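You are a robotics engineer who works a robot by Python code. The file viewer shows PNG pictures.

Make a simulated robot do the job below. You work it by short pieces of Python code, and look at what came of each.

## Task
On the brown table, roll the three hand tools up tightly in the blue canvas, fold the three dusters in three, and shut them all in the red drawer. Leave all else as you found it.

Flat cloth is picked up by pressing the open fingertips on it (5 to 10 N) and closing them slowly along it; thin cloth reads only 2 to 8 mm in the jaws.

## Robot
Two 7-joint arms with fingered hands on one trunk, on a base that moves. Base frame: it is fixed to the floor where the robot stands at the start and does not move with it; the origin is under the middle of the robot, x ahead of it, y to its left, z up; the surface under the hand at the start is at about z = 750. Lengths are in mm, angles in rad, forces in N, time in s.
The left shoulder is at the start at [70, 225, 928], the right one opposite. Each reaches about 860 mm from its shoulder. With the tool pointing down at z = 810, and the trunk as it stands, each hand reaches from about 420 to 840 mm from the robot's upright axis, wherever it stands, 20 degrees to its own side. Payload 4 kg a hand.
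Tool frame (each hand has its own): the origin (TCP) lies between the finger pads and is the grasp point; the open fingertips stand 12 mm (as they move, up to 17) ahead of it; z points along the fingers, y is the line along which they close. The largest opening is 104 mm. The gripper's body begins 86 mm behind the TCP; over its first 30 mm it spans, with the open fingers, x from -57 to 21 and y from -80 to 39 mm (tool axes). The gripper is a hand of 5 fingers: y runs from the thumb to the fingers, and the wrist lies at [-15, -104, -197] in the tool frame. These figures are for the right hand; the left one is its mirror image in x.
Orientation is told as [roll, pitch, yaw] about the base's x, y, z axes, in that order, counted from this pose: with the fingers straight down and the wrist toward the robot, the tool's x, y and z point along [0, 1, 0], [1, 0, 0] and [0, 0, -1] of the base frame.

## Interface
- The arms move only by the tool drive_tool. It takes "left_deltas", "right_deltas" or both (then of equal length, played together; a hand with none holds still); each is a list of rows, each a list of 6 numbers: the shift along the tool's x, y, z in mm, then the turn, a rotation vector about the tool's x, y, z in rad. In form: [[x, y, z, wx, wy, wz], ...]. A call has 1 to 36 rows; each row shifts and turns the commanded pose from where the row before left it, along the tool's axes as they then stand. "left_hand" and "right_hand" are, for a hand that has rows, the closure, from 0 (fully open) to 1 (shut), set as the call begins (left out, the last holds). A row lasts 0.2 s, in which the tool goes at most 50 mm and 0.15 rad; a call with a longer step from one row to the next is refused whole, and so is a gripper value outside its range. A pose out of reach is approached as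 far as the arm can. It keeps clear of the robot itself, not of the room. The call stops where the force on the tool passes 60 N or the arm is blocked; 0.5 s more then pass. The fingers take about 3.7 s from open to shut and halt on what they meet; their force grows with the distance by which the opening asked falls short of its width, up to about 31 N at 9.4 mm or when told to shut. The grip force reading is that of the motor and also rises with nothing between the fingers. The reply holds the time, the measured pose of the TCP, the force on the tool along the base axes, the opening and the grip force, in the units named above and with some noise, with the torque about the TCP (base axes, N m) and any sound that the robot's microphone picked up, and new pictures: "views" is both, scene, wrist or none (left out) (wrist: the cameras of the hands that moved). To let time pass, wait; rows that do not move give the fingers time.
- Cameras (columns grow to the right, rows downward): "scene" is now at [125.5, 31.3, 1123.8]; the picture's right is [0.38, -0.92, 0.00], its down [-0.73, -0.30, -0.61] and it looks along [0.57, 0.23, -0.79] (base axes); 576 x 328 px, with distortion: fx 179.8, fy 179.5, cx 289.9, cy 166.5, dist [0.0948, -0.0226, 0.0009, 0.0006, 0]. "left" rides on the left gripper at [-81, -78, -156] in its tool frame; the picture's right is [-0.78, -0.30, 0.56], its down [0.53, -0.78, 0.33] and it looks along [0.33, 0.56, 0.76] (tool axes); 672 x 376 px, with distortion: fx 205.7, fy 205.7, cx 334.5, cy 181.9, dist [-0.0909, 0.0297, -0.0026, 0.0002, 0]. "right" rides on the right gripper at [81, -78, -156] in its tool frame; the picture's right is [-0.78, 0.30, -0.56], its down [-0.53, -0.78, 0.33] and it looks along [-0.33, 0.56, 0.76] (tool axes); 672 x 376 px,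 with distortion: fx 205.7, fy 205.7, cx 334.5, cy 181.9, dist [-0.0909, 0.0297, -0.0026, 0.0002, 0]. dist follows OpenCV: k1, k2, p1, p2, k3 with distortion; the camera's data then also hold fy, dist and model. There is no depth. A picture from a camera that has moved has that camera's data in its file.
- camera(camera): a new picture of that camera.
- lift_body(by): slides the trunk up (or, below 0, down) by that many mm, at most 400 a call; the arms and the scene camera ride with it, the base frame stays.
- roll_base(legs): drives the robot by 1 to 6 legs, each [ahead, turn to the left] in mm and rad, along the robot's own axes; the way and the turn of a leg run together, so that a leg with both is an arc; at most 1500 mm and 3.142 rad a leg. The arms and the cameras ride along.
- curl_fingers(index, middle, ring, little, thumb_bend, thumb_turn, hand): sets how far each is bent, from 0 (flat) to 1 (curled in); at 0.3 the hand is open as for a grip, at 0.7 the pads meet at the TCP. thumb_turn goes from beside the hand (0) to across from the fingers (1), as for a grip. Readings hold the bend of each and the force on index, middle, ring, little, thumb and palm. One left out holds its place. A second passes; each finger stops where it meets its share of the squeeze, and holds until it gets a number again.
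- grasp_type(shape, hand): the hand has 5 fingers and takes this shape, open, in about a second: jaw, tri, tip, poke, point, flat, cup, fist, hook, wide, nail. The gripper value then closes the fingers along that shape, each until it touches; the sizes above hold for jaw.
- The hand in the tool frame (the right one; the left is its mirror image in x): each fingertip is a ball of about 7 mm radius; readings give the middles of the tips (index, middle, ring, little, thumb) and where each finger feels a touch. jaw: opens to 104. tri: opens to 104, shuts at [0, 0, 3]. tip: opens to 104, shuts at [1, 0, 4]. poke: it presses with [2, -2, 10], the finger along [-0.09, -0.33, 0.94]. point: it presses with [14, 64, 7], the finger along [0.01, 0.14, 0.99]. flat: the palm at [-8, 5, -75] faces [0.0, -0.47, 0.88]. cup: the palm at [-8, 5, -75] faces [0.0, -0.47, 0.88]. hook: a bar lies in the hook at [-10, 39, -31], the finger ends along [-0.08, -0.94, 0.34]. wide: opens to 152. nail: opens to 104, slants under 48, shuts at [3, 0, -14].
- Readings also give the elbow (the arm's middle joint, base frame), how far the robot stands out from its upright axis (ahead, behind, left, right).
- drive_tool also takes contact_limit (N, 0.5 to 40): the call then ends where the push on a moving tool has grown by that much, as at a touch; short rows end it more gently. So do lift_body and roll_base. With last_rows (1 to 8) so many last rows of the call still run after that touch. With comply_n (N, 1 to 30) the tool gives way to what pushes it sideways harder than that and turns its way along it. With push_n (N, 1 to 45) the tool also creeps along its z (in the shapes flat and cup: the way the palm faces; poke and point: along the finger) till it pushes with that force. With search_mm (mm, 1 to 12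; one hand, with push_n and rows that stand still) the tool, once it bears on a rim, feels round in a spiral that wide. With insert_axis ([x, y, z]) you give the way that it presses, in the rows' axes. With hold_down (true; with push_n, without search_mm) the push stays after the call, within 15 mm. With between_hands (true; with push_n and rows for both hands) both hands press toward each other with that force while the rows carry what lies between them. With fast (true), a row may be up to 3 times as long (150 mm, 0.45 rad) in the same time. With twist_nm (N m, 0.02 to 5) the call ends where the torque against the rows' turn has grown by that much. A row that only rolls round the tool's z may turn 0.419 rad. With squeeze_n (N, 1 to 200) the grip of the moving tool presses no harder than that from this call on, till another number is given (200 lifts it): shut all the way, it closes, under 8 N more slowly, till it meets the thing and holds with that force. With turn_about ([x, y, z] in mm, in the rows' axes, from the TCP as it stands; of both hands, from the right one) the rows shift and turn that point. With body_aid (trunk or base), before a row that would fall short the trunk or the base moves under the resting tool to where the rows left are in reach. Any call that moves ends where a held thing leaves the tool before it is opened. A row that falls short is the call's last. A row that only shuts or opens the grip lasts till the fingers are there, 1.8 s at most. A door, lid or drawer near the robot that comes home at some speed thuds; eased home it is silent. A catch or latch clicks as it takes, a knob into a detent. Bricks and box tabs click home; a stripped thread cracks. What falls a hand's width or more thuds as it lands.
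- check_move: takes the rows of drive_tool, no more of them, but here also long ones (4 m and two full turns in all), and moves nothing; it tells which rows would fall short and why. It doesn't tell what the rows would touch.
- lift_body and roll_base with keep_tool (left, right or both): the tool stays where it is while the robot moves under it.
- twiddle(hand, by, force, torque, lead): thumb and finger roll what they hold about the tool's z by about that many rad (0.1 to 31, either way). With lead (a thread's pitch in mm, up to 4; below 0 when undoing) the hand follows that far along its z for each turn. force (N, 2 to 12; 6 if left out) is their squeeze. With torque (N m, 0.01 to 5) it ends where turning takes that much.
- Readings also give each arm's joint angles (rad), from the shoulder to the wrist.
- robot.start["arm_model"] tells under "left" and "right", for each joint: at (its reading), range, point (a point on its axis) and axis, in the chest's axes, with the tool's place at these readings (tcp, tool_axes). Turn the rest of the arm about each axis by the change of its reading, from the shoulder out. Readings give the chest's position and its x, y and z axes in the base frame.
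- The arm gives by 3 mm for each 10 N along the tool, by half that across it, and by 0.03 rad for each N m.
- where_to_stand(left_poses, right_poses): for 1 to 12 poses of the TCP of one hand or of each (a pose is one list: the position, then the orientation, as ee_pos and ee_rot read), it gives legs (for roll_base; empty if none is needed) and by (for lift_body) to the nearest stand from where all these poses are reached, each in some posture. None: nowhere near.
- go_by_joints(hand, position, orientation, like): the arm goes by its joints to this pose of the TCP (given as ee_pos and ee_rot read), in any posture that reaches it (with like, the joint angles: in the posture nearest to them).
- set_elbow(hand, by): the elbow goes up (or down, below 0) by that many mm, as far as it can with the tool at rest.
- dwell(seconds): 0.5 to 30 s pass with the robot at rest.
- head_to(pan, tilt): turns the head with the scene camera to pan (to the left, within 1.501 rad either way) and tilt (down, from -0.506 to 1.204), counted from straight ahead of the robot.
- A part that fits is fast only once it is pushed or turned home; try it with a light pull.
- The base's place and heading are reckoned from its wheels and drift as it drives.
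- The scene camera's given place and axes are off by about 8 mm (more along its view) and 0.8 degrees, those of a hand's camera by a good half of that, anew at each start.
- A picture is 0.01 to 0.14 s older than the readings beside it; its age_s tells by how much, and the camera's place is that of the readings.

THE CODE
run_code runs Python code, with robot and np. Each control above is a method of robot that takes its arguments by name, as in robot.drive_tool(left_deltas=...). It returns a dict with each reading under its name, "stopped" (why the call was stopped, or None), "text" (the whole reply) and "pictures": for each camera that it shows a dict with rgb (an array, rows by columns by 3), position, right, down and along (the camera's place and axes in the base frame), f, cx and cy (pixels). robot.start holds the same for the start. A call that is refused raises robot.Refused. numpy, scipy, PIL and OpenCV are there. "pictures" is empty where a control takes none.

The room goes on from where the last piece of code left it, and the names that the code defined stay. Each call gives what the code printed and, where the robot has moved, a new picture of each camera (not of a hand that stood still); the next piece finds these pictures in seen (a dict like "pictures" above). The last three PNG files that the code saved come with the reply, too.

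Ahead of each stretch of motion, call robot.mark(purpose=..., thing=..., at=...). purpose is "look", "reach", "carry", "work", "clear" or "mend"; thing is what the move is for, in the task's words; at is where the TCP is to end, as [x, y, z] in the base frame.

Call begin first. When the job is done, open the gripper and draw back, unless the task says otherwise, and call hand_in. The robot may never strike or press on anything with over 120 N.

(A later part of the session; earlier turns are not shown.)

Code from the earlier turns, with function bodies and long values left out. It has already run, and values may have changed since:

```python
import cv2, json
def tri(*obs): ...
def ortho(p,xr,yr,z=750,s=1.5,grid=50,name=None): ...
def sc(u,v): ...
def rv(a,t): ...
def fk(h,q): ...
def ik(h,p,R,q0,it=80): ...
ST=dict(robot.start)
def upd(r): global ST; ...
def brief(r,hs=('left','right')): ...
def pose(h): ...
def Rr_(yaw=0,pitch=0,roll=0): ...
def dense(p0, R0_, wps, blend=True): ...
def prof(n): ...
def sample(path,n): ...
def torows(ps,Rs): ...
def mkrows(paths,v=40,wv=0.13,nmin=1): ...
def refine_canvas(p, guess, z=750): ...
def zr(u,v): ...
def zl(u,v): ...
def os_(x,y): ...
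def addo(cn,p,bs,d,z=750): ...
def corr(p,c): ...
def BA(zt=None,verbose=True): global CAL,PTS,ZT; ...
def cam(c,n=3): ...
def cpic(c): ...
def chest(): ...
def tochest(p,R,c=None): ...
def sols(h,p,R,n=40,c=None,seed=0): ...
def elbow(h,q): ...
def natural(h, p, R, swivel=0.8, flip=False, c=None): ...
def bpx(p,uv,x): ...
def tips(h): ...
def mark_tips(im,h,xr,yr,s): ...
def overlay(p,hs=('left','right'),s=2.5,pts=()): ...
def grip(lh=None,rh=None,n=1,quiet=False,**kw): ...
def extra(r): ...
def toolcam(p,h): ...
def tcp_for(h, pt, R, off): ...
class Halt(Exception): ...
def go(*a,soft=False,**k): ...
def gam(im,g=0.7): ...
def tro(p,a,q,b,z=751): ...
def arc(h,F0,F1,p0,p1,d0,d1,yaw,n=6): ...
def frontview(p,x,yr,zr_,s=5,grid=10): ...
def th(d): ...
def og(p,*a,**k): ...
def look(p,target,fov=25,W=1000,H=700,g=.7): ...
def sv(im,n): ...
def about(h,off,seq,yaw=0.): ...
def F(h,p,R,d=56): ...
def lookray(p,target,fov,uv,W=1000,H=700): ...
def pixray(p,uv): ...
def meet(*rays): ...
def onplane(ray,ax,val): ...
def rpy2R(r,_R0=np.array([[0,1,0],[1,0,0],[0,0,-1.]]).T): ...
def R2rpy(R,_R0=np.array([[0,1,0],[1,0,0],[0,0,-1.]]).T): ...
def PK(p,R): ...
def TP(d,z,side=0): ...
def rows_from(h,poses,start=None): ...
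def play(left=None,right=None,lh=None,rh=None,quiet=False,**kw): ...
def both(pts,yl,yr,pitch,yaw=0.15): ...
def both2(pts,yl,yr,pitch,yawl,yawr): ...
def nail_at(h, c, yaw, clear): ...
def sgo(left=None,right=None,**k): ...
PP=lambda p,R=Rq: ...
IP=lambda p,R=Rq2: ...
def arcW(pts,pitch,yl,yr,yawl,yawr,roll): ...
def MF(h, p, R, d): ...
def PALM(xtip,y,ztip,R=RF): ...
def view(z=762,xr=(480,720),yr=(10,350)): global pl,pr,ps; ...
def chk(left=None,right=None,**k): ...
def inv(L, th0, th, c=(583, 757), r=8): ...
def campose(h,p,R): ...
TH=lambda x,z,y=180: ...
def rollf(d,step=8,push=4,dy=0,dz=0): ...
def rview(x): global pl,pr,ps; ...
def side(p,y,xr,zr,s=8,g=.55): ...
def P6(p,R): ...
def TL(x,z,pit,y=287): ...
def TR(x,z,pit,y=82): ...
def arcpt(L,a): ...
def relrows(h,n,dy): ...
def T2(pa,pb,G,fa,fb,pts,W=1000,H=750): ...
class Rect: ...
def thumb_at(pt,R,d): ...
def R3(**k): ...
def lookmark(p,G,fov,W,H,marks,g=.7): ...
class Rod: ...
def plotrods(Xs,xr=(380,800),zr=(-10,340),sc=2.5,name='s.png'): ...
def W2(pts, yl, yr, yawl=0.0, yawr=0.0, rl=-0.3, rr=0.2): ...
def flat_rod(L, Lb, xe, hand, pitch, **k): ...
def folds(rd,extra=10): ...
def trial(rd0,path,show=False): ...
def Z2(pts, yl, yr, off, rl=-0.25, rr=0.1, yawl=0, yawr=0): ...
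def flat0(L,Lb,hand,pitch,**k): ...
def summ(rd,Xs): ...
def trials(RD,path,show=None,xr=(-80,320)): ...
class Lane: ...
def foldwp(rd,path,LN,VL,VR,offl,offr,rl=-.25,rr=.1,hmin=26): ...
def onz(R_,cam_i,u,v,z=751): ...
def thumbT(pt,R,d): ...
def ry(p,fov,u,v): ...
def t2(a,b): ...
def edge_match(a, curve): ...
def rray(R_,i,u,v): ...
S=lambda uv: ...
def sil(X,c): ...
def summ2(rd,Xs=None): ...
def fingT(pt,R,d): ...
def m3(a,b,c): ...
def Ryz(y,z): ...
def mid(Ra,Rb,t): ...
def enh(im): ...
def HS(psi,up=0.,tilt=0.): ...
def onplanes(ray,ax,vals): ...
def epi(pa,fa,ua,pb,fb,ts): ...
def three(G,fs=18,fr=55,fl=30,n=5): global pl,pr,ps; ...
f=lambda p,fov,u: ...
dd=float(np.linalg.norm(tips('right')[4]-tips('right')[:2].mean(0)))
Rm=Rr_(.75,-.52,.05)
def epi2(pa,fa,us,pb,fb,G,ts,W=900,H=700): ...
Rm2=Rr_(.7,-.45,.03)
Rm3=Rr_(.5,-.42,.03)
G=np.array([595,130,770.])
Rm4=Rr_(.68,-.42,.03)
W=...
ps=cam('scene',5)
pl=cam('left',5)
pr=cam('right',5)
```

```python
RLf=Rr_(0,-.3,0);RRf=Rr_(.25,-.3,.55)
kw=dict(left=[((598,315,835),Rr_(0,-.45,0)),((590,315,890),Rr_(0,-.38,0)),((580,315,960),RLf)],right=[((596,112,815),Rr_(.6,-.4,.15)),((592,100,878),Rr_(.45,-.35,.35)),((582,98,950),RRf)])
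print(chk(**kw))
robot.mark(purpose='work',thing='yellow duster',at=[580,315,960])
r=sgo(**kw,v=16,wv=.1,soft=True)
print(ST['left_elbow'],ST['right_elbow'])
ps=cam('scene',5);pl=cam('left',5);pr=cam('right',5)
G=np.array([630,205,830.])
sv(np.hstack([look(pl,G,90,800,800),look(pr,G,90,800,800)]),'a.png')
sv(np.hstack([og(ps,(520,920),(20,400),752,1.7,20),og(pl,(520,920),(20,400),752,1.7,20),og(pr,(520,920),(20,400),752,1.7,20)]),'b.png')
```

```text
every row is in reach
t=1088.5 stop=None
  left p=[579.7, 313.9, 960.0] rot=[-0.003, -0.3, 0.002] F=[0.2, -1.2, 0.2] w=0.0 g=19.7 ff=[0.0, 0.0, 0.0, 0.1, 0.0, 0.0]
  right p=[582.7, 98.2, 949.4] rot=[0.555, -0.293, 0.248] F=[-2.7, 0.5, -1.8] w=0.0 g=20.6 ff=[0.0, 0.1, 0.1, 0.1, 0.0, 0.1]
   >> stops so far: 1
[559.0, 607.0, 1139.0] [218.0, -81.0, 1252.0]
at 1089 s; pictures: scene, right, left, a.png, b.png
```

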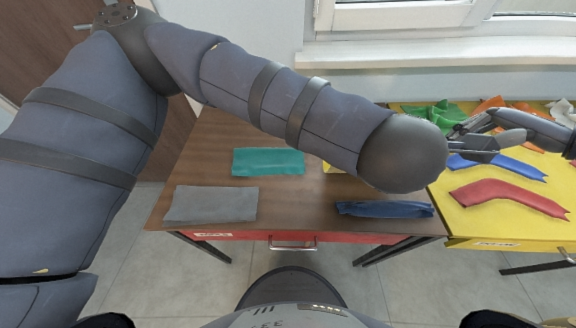

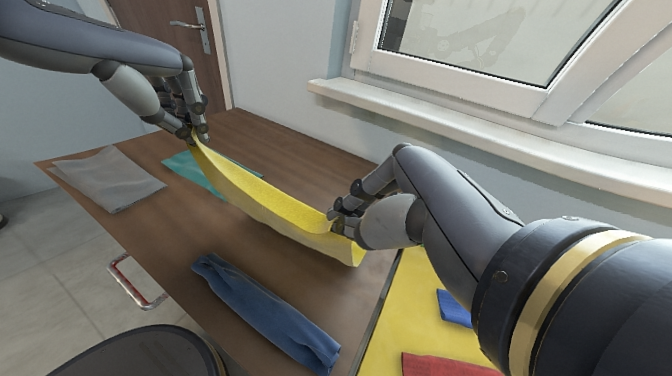

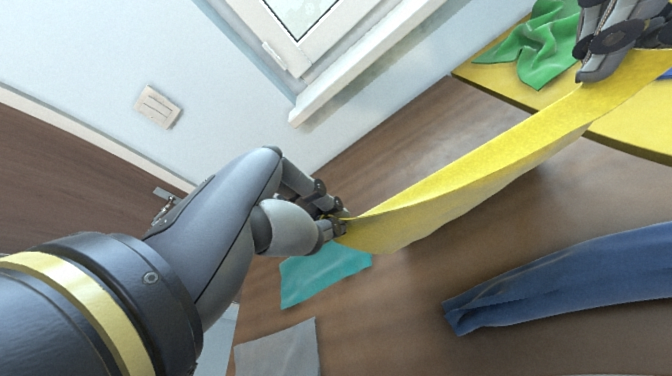

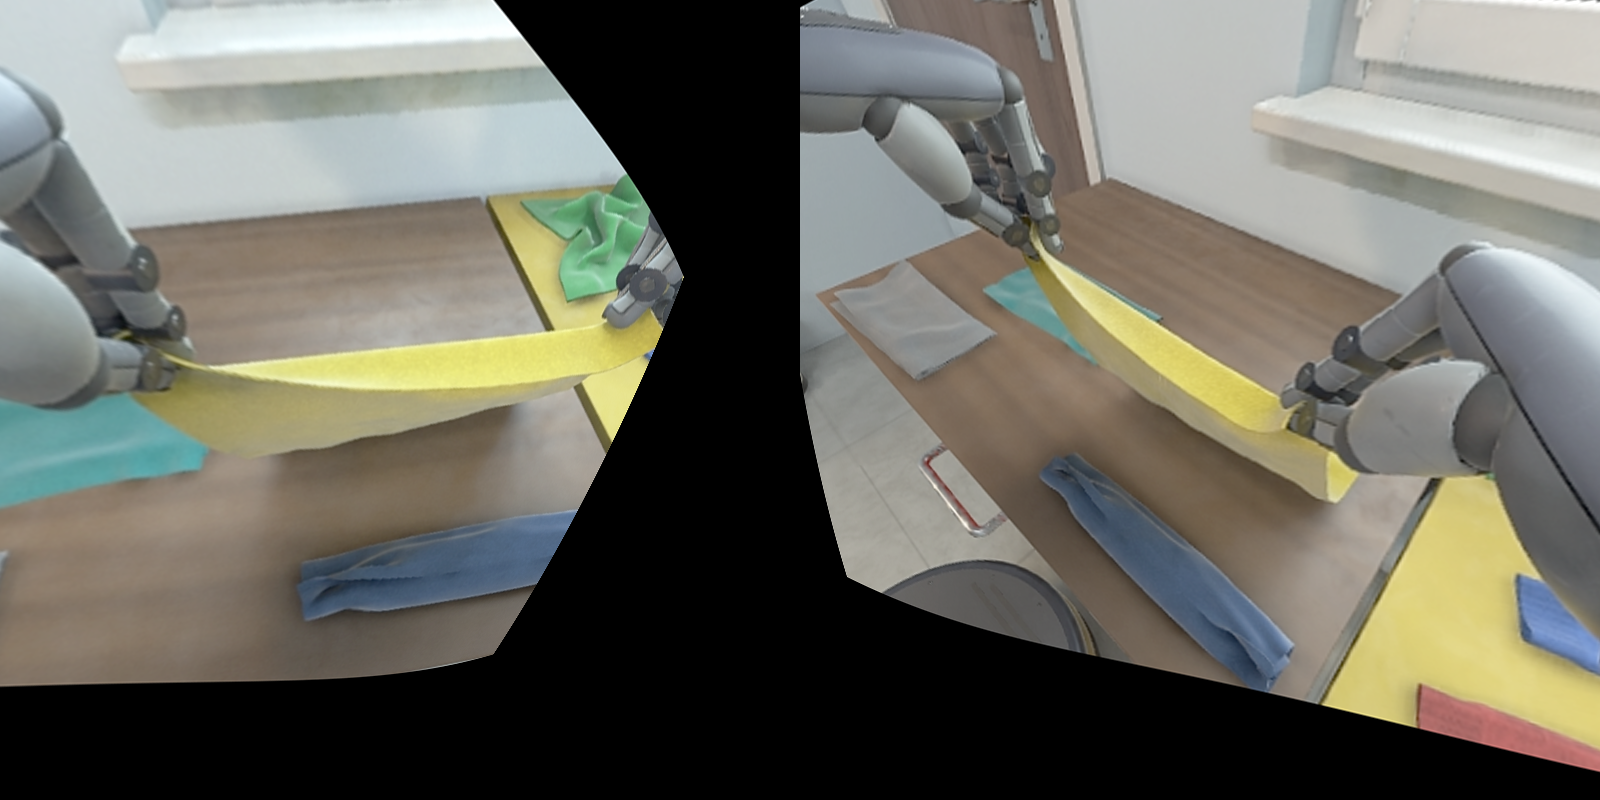

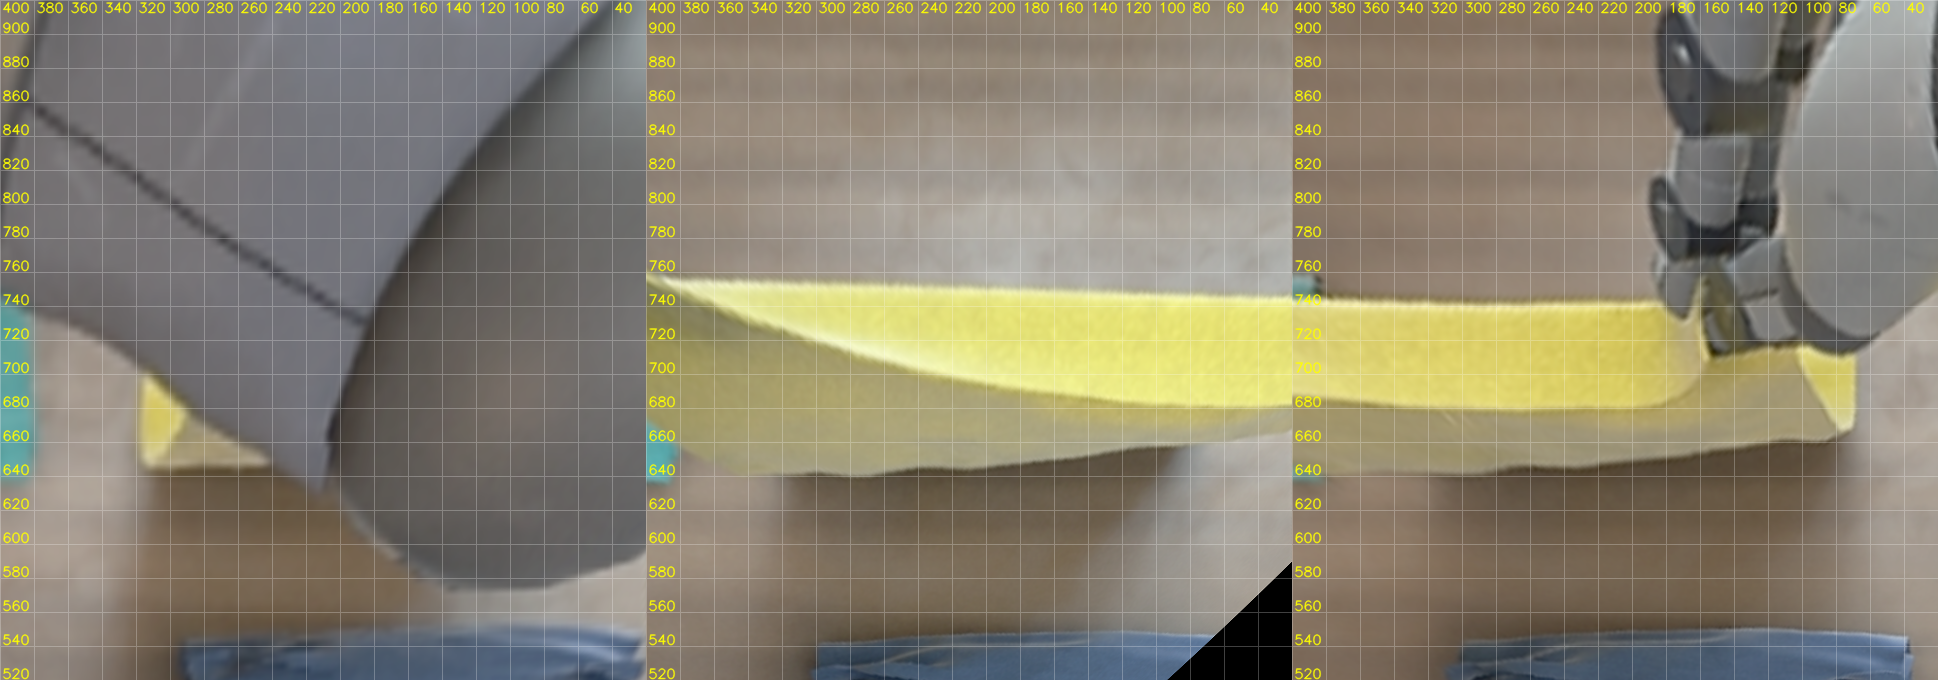

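```python
RLf2=Rr_(0,.05,-.05);RRf2=Rr_(.15,.05,.55)
r=sgo(left=[((612,314,950),RLf2)],right=[((612,100,934),RRf2)],v=14,wv=.09,soft=True)
print(ST['left_elbow'],ST['right_elbow'])
ps=cam('scene',5);pl=cam('left',5);pr=cam('right',5)
sv(np.hstack([og(ps,(560,820),(20,400),752,1.7,20),og(pl,(560,820),(20,400),752,1.7,20),og(pr,(560,820),(20,400),752,1.7,20)]),'b.png')
for L_,h1,h2 in((312,210,200),(300,200,184),(295,200,184)):
    rd=Rod(L_,22,915,L_+38,th0=-np.pi/2+.3)
    Xs=rd.run([(915,L_+16,-.3),(878,L_-9,-.4),(790,L_-62,-.5),(700,L_-132,-.55),(640,L_-200,-.55),(610,L_-240,-.5),(590,140,-.4),(581,h1,-.3),(612,h2,.05)],4.)
    print(L_,Xs[-2][-1].round(),Xs[-1][-1].round())
```

```text
t=1090.1 stop=None
  left p=[612.4, 314.8, 950.4] rot=[-0.051, 0.049, 0.004] F=[1.3, -0.2, -1.0] w=0.0 g=19.4 ff=[0.0, 0.1, 0.0, 0.1, 0.1, 0.0]
  right p=[612.3, 100.8, 933.8] rot=[0.55, 0.044, 0.154] F=[-0.2, 1.2, 0.8] w=0.0 g=19.8 ff=[0.0, 0.0, 0.0, 0.0, 0.2, 0.0]
   >> stops so far: 1
[561.0, 647.0, 1139.0] [306.0, -27.0, 1311.0]
312 [746.   1.] [745.   1.]
300 [742.   1.] [741.   1.]
295 [735.   1.] [735.   1.]
at 1090 s; pictures: scene, right, left, b.png
```

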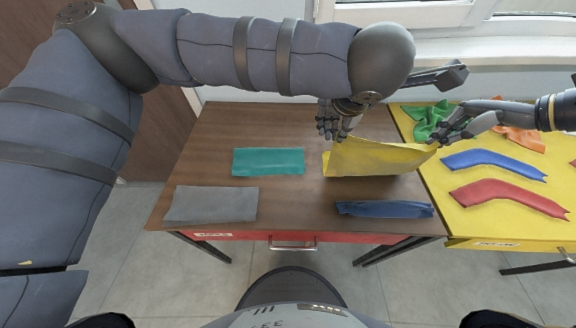

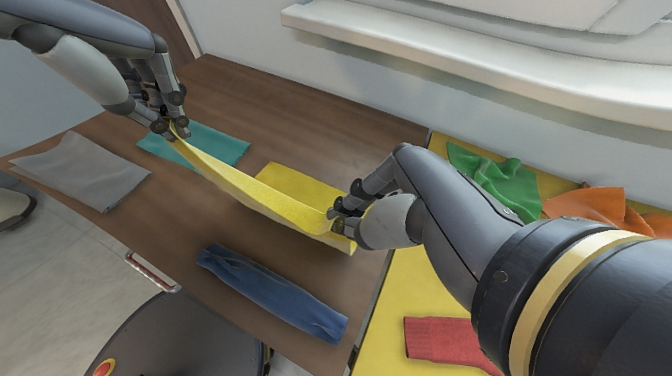

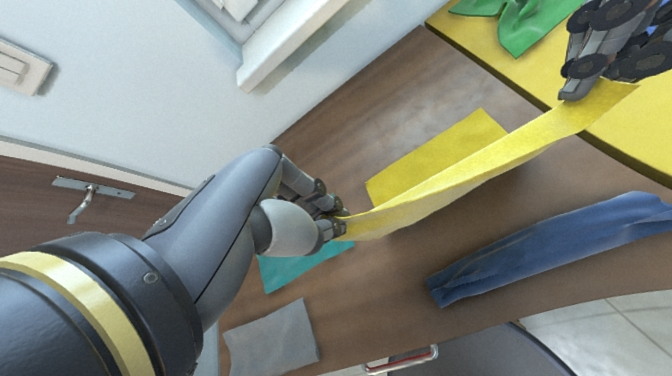

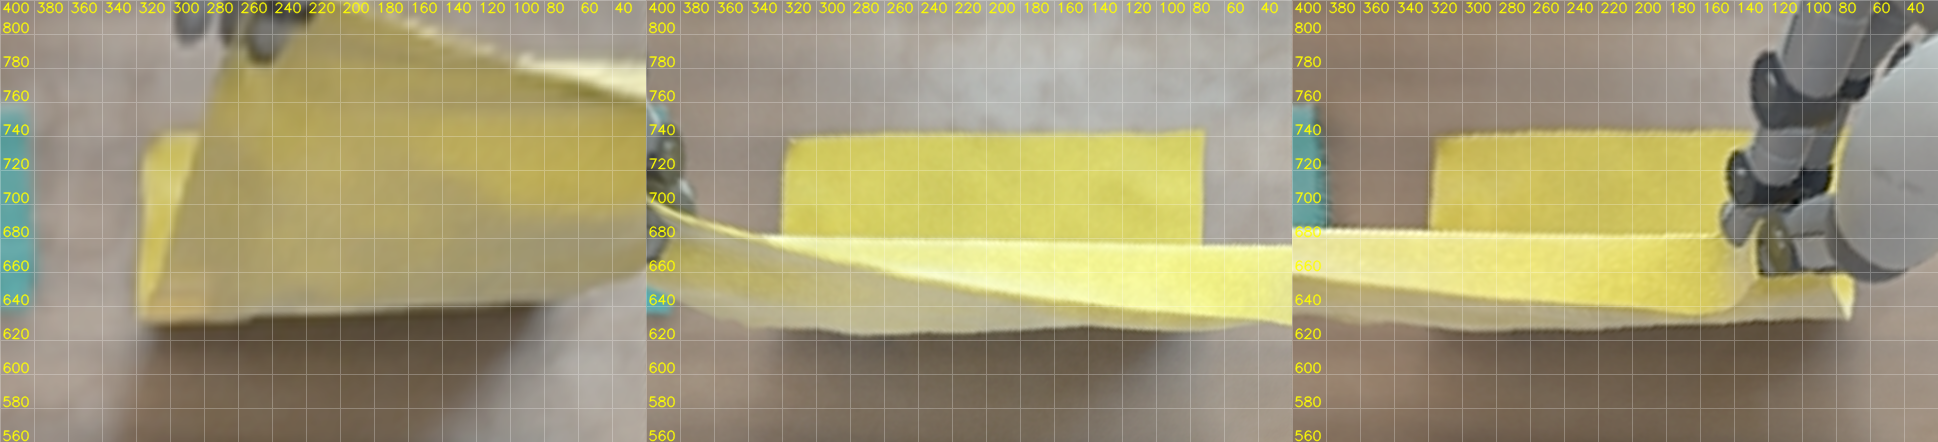

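```python
import copy
def mk(L_,Lb,mu=.45):
    rd=Rod(L_,Lb,915,L_+38,th0=-np.pi/2+.3,mu=mu)
    rd.run([(915,L_+16,-.3),(878,L_-9,-.4),(790,L_-62,-.5),(700,L_-132,-.55),(640,L_-200,-.55),(610,L_-240,-.5),(590,140,-.4),(581,210,-.3),(612,200,.05)],4.)
    return rd
RD={}
for Lb in(14,18,22,26):
    rd=mk(308,Lb);RD[Lb]=rd
    c=ps['position'];X=rd.X
    xs=c[0]+(X[:,0]-c[0])*(c[2]-752)/(c[2]-750-X[:,1])
    print(Lb,X[-1].round(),'sil',xs.min().round(1))
e=742
for Lb in(18,22):
  for name,p in{'teal':[(-54,165,.1),(4,133,.15),(9,118,.1),(4,106,0),(-36,74,-.2),(-67,46,-.35),(-84,25,-.45)],
              'A':[(-54,178,.1),(4,146,.15),(15,128,.1),(4,108,0),(-34,76,-.2),(-63,47,-.35),(-80,25,-.45)]}.items():
    rd=copy.deepcopy(RD[Lb]);Xs=rd.run([(e+a,b,c_) for a,b,c_ in p],4.);print(Lb,name,summ2(rd))
plotrods(Xs,xr=(600,800),zr=(-10,200),sc=4)
```

```text
14 [738.   1.] sil 629.4
18 [739.   1.] sil 630.4
22 [740.   1.] sil 631.3
26 [741.   1.] sil 632.7
18 teal ('edge 739', [(99, 644), (209, 743)])
18 A ('edge 739', [(89, 654), (204, 755)])
22 teal ('edge 740', [(94, 650), (204, 748)])
22 A ('edge 740', [(89, 655), (204, 757)])
at 1090 s; pictures: s.png
```

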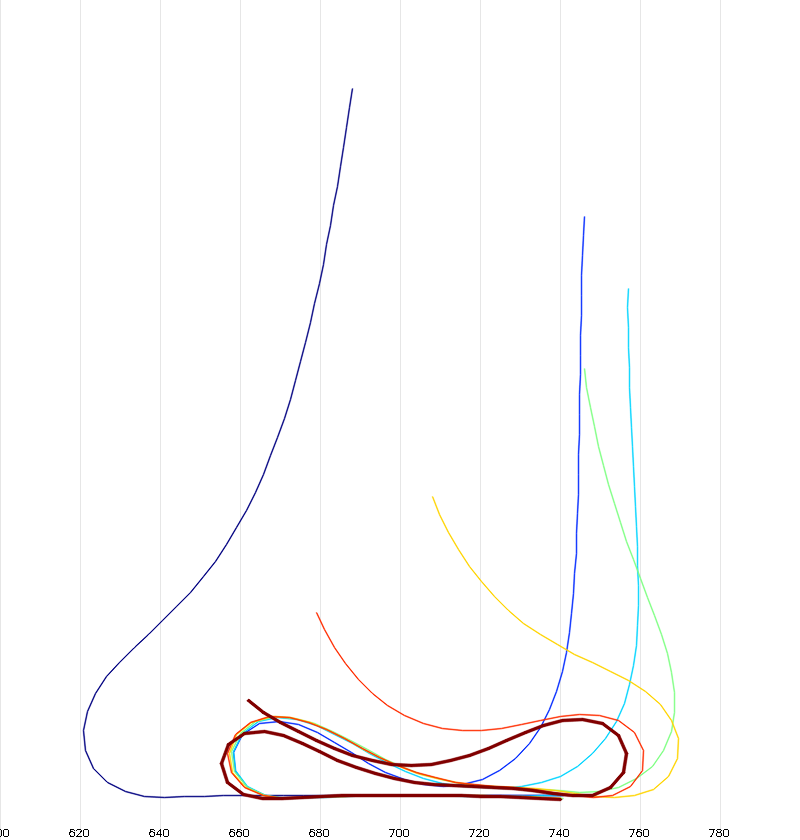

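```python
robot.mark(purpose='work',thing='yellow duster',at=[735,305,893])
def YW(pts,off=14,yl=305,yr=90,ror=.5):
    return dict(left=[((e+a,yl,750+h),Rr_(0,p,-.05)) for a,h,p in pts],right=[((e+a,yr,750+h-off),Rr_(.1,p,ror)) for a,h,p in pts])
r=sgo(**YW([(-60,171,.1),(-8,143,.15)]),v=12,wv=.09,soft=True)
def foldview(xr=(580,800),yr=(40,360),z=756):
    global ps,pl,pr
    ps=cam('scene',5);pl=cam('left',5);pr=cam('right',5)
    sv(np.hstack([og(p,xr,yr,z,2.,20) for p in(ps,pl,pr)]),'b.png')
    sv(np.hstack([look(pl,(690,200,780),80,800,600),look(pr,(690,150,780),80,800,600)]),'a.png')
foldview()
```

```text
t=1093.6 stop=None
  left p=[733.2, 305.2, 892.6] rot=[-0.045, 0.154, 0.0] F=[0.7, -1.9, -0.2] w=0.0 g=20.3 ff=[0.1, 0.0, 0.0, 0.0, 0.0, 0.0]
  right p=[733.4, 89.2, 879.0] rot=[0.501, 0.155, 0.101] F=[-1.9, 0.7, -1.9] w=0.0 g=19.9 ff=[0.1, 0.1, 0.1, 0.1, 0.0, 0.0]
   >> stops so far: 1
at 1094 s; pictures: scene, right, left, b.png, a.png
```

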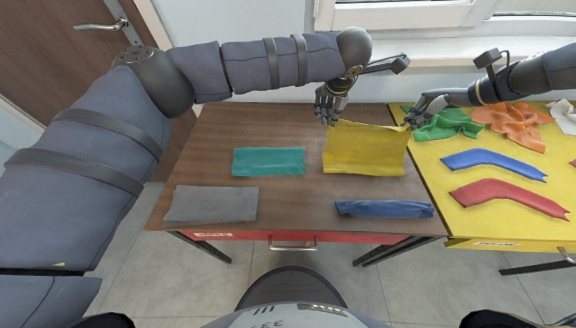

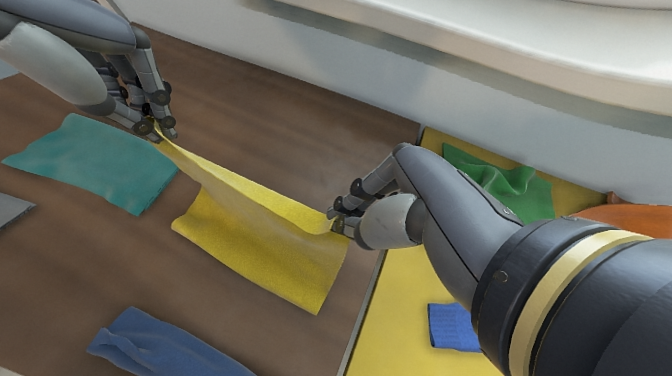

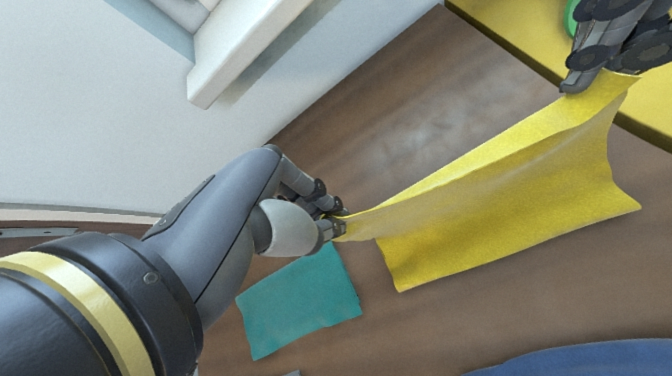

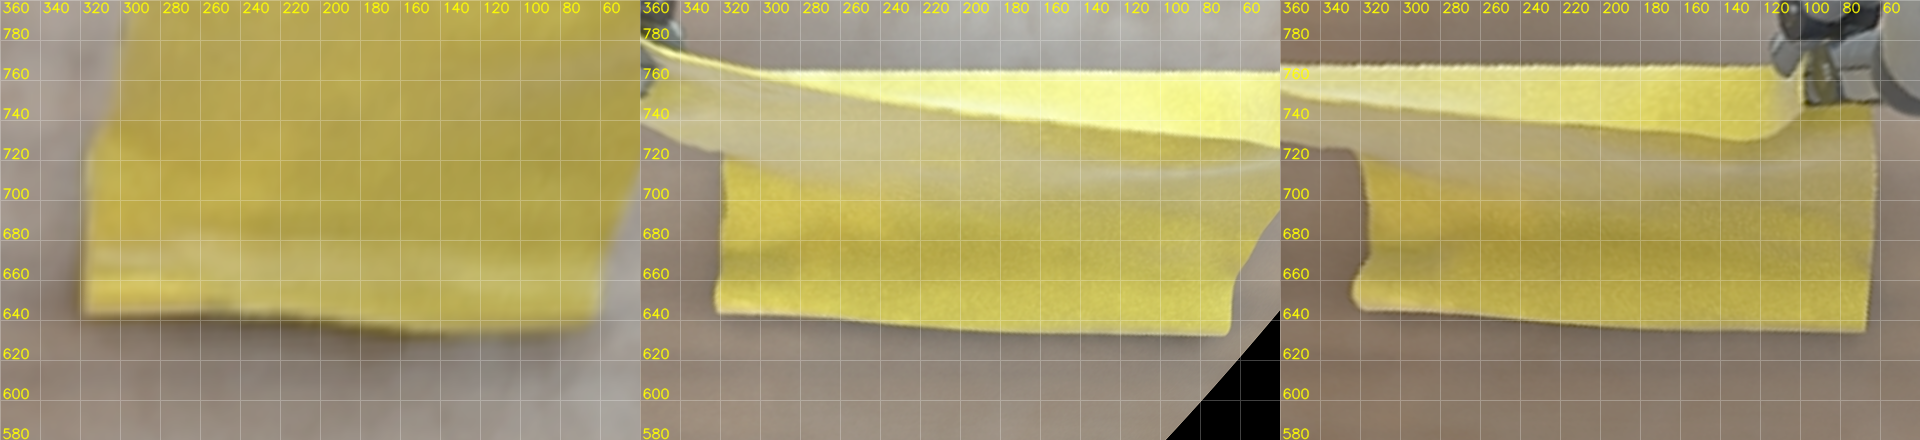

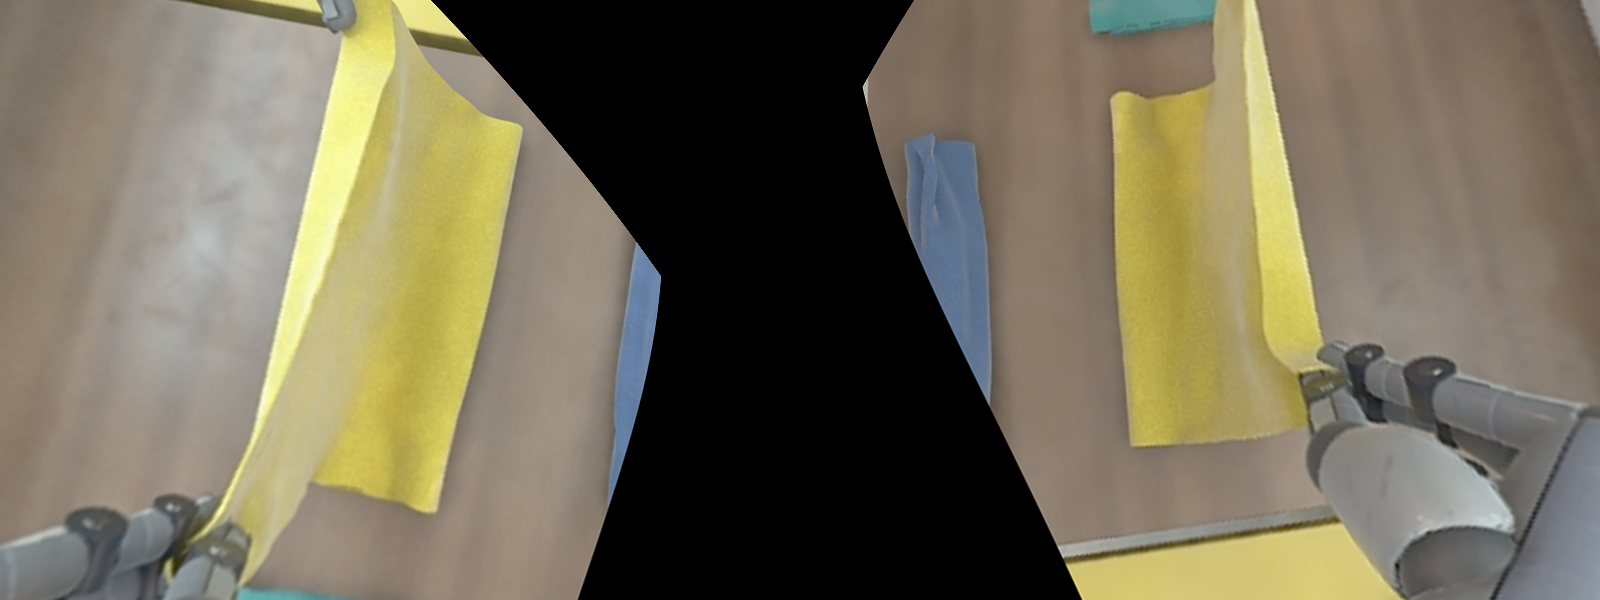

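```python
r=sgo(left=[((746,305,884),Rr_(0,.15,-.05))],right=[((748,89,884),Rr_(.1,.15,.5))],v=8,wv=.09,soft=True)
foldview()
```

```text
t=1094.7 stop=None
  left p=[746.3, 305.0, 884.4] rot=[-0.045, 0.145, 0.0] F=[0.2, -0.8, -0.5] w=0.0 g=20.2 ff=[0.1, 0.0, 0.0, 0.0, 0.1, 0.1]
  right p=[748.0, 88.8, 884.5] rot=[0.496, 0.148, 0.094] F=[0.0, 0.0, -1.2] w=0.0 g=19.7 ff=[0.0, 0.0, 0.0, 0.1, 0.0, 0.0]
   >> stops so far: 1
at 1095 s; pictures: scene, right, left, b.png, a.png
```

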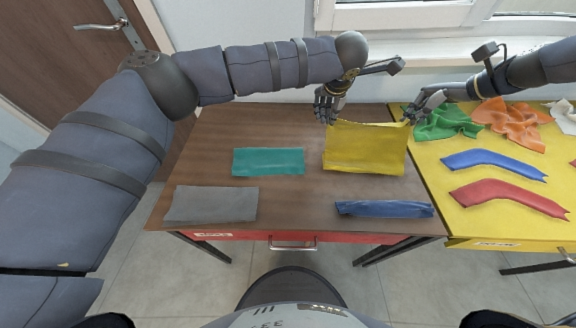

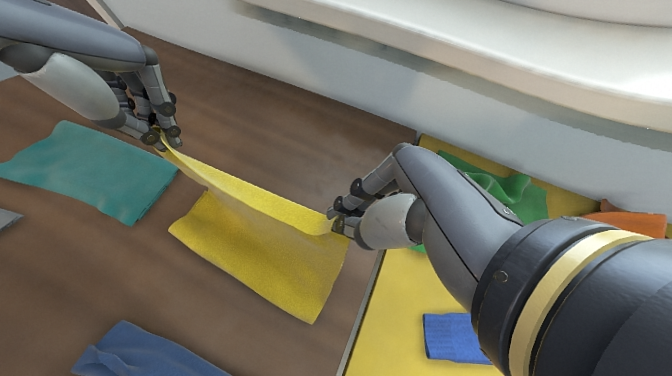

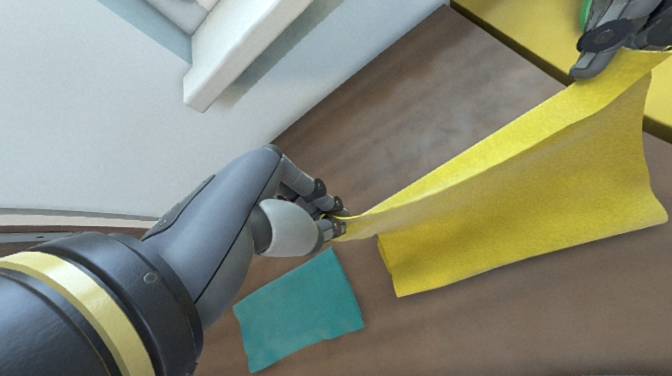

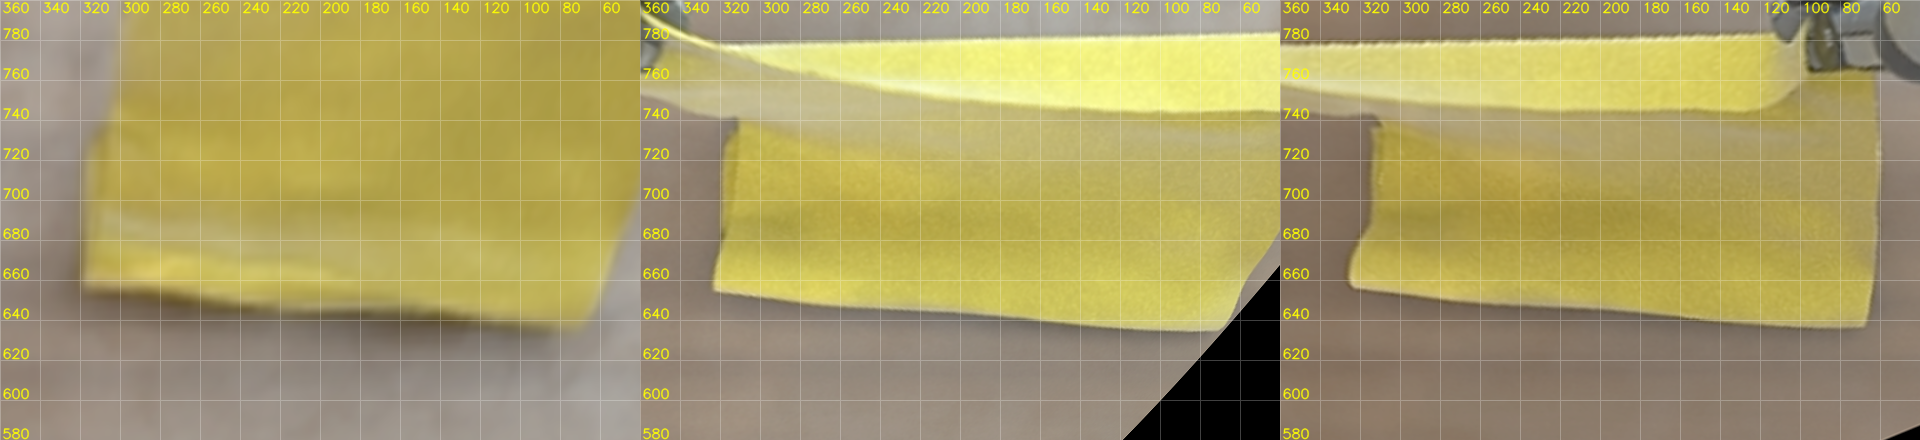

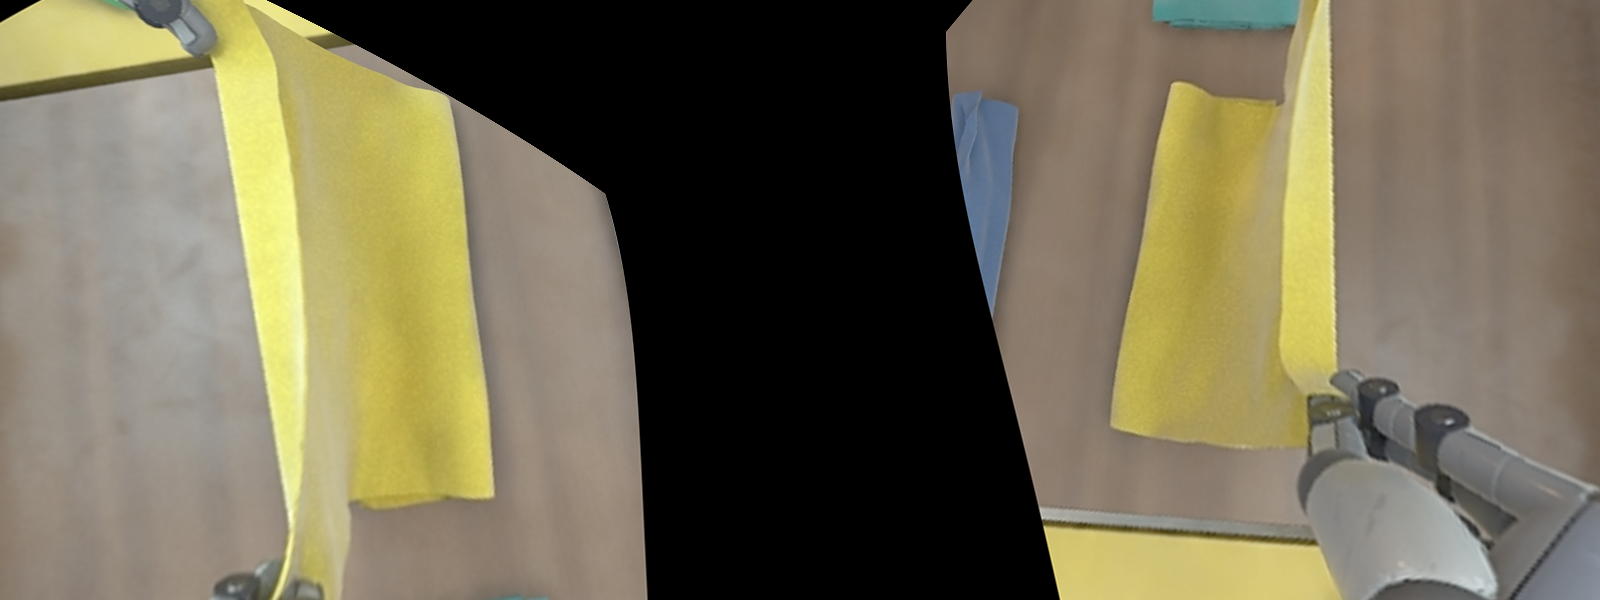

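```python
robot.mark(purpose='mend',thing='yellow duster',at=[620,308,950])
def YW(pts,off=22,yl=307,yr=92,ror=.5):
    return dict(left=[((e+a,yl,750+h+off/2),Rr_(0,p,-.05)) for a,h,p in pts],right=[((e+a,yr,750+h-off/2),Rr_(.1,p,ror)) for a,h,p in pts])
r=sgo(**YW([(-55,168,.1),(-122,190,.05)]),v=14,wv=.09,soft=True)
foldview(z=753)
```

```text
t=1098.1 stop=None
  left p=[620.0, 307.0, 950.7] rot=[-0.054, 0.049, 0.004] F=[1.2, -1.2, -1.0] w=0.0 g=19.9 ff=[0.0, 0.0, 0.0, 0.1, 0.0, 0.0]
  right p=[619.8, 91.6, 928.2] rot=[0.499, 0.045, 0.099] F=[-1.1, 0.6, 0.1] w=0.0 g=20.5 ff=[0.1, 0.0, 0.0, 0.0, 0.0, 0.0]
   >> stops so far: 1
at 1098 s; pictures: scene, right, left, b.png, a.png
```

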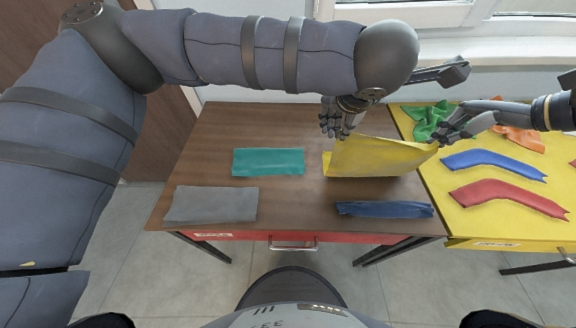

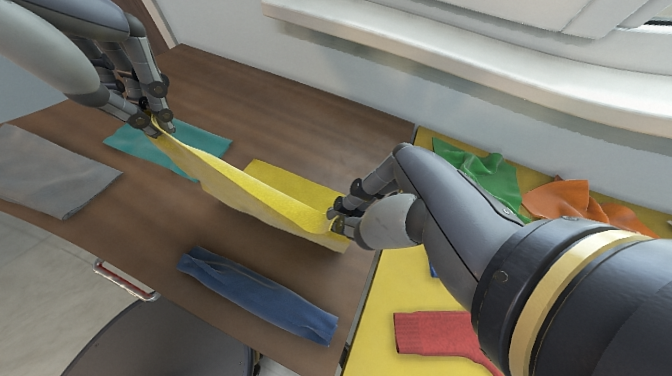

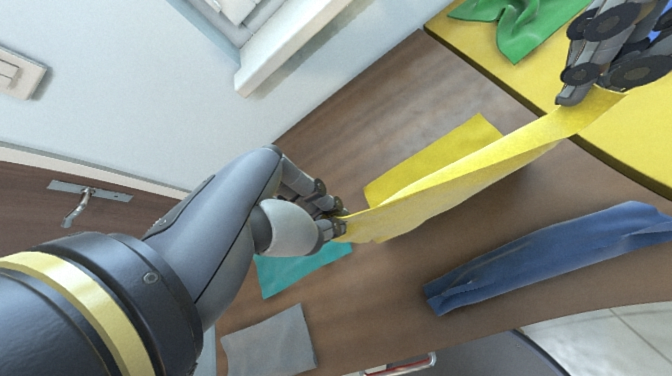

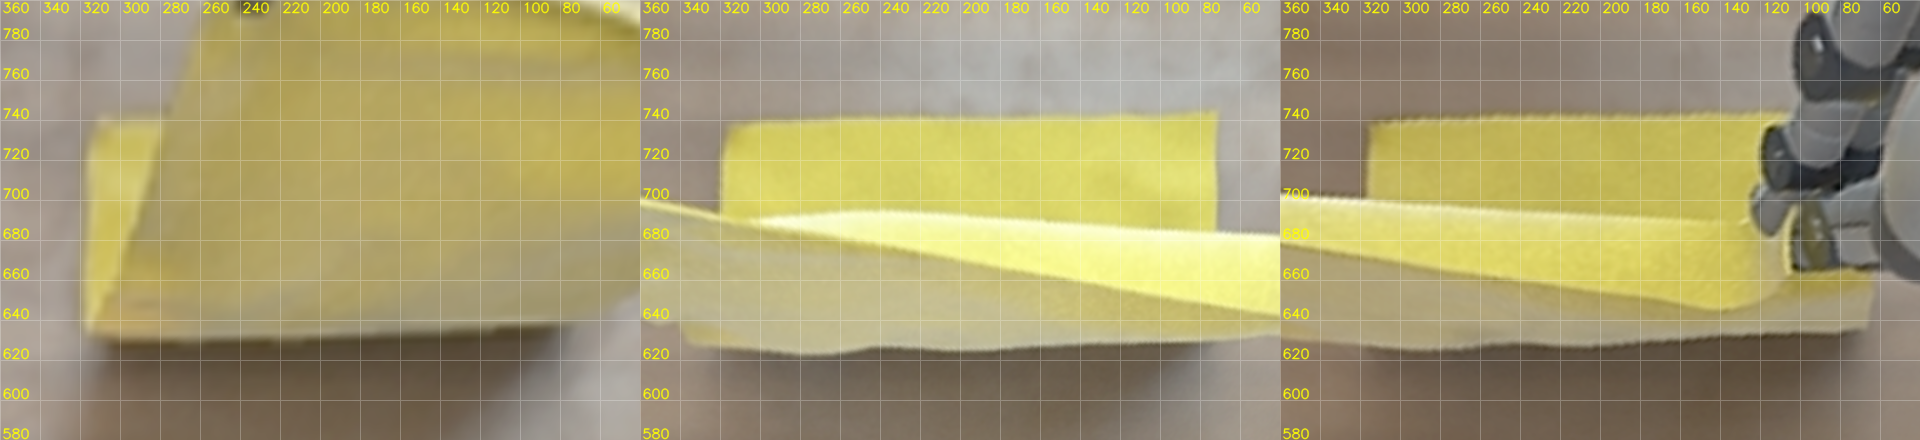

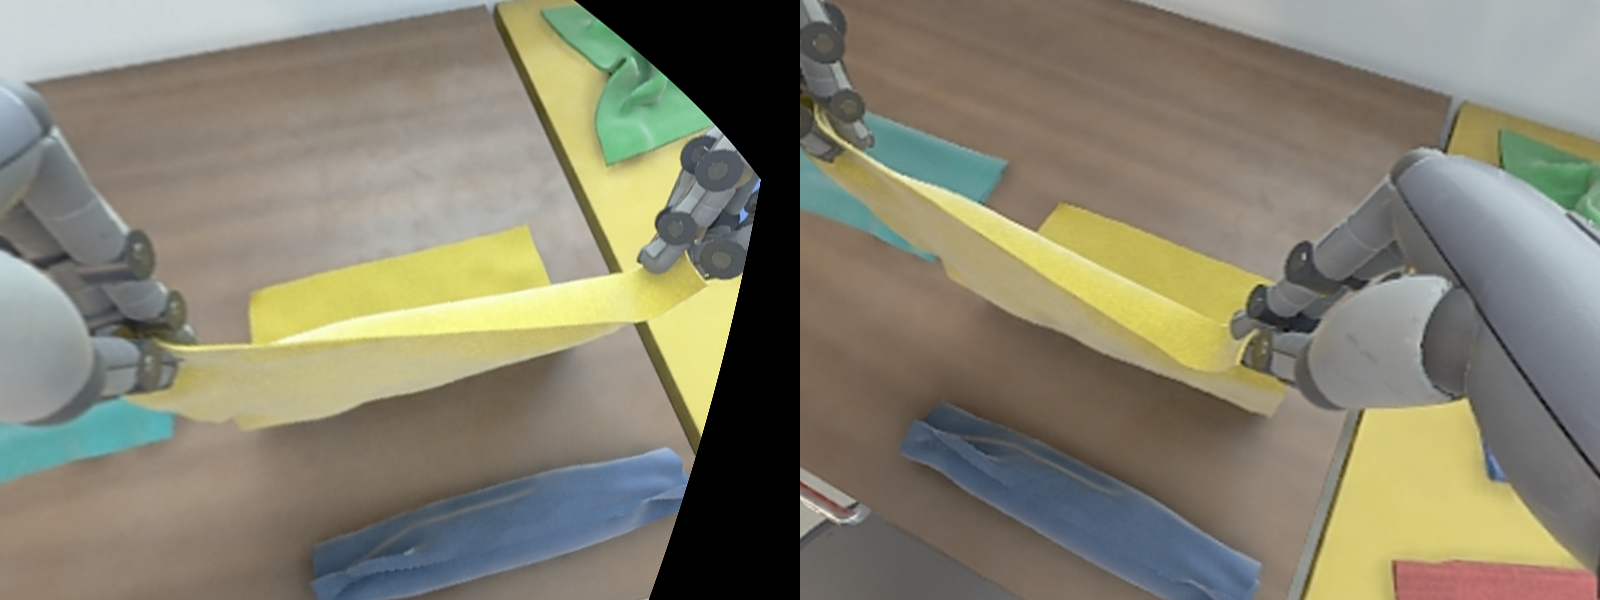

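```python
robot.mark(purpose='work',thing='yellow duster',at=[734,308,893])
r=sgo(**YW([(-62,163,.1),(-8,132,.15)],yl=308,yr=92),v=12,wv=.09,soft=True)
foldview()
```

```text
t=1101.2 stop=None
  left p=[734.1, 307.1, 892.7] rot=[-0.052, 0.15, -0.003] F=[1.4, -1.2, -0.4] w=0.0 g=20.2 ff=[0.0, 0.0, 0.1, 0.1, 0.0, 0.0]
  right p=[733.9, 92.4, 870.3] rot=[0.499, 0.15, 0.099] F=[-0.9, 0.5, -0.4] w=0.0 g=20.2 ff=[0.1, 0.0, 0.0, 0.0, 0.1, 0.0]
   >> stops so far: 1
at 1101 s; pictures: scene, right, left, b.png, a.png
```

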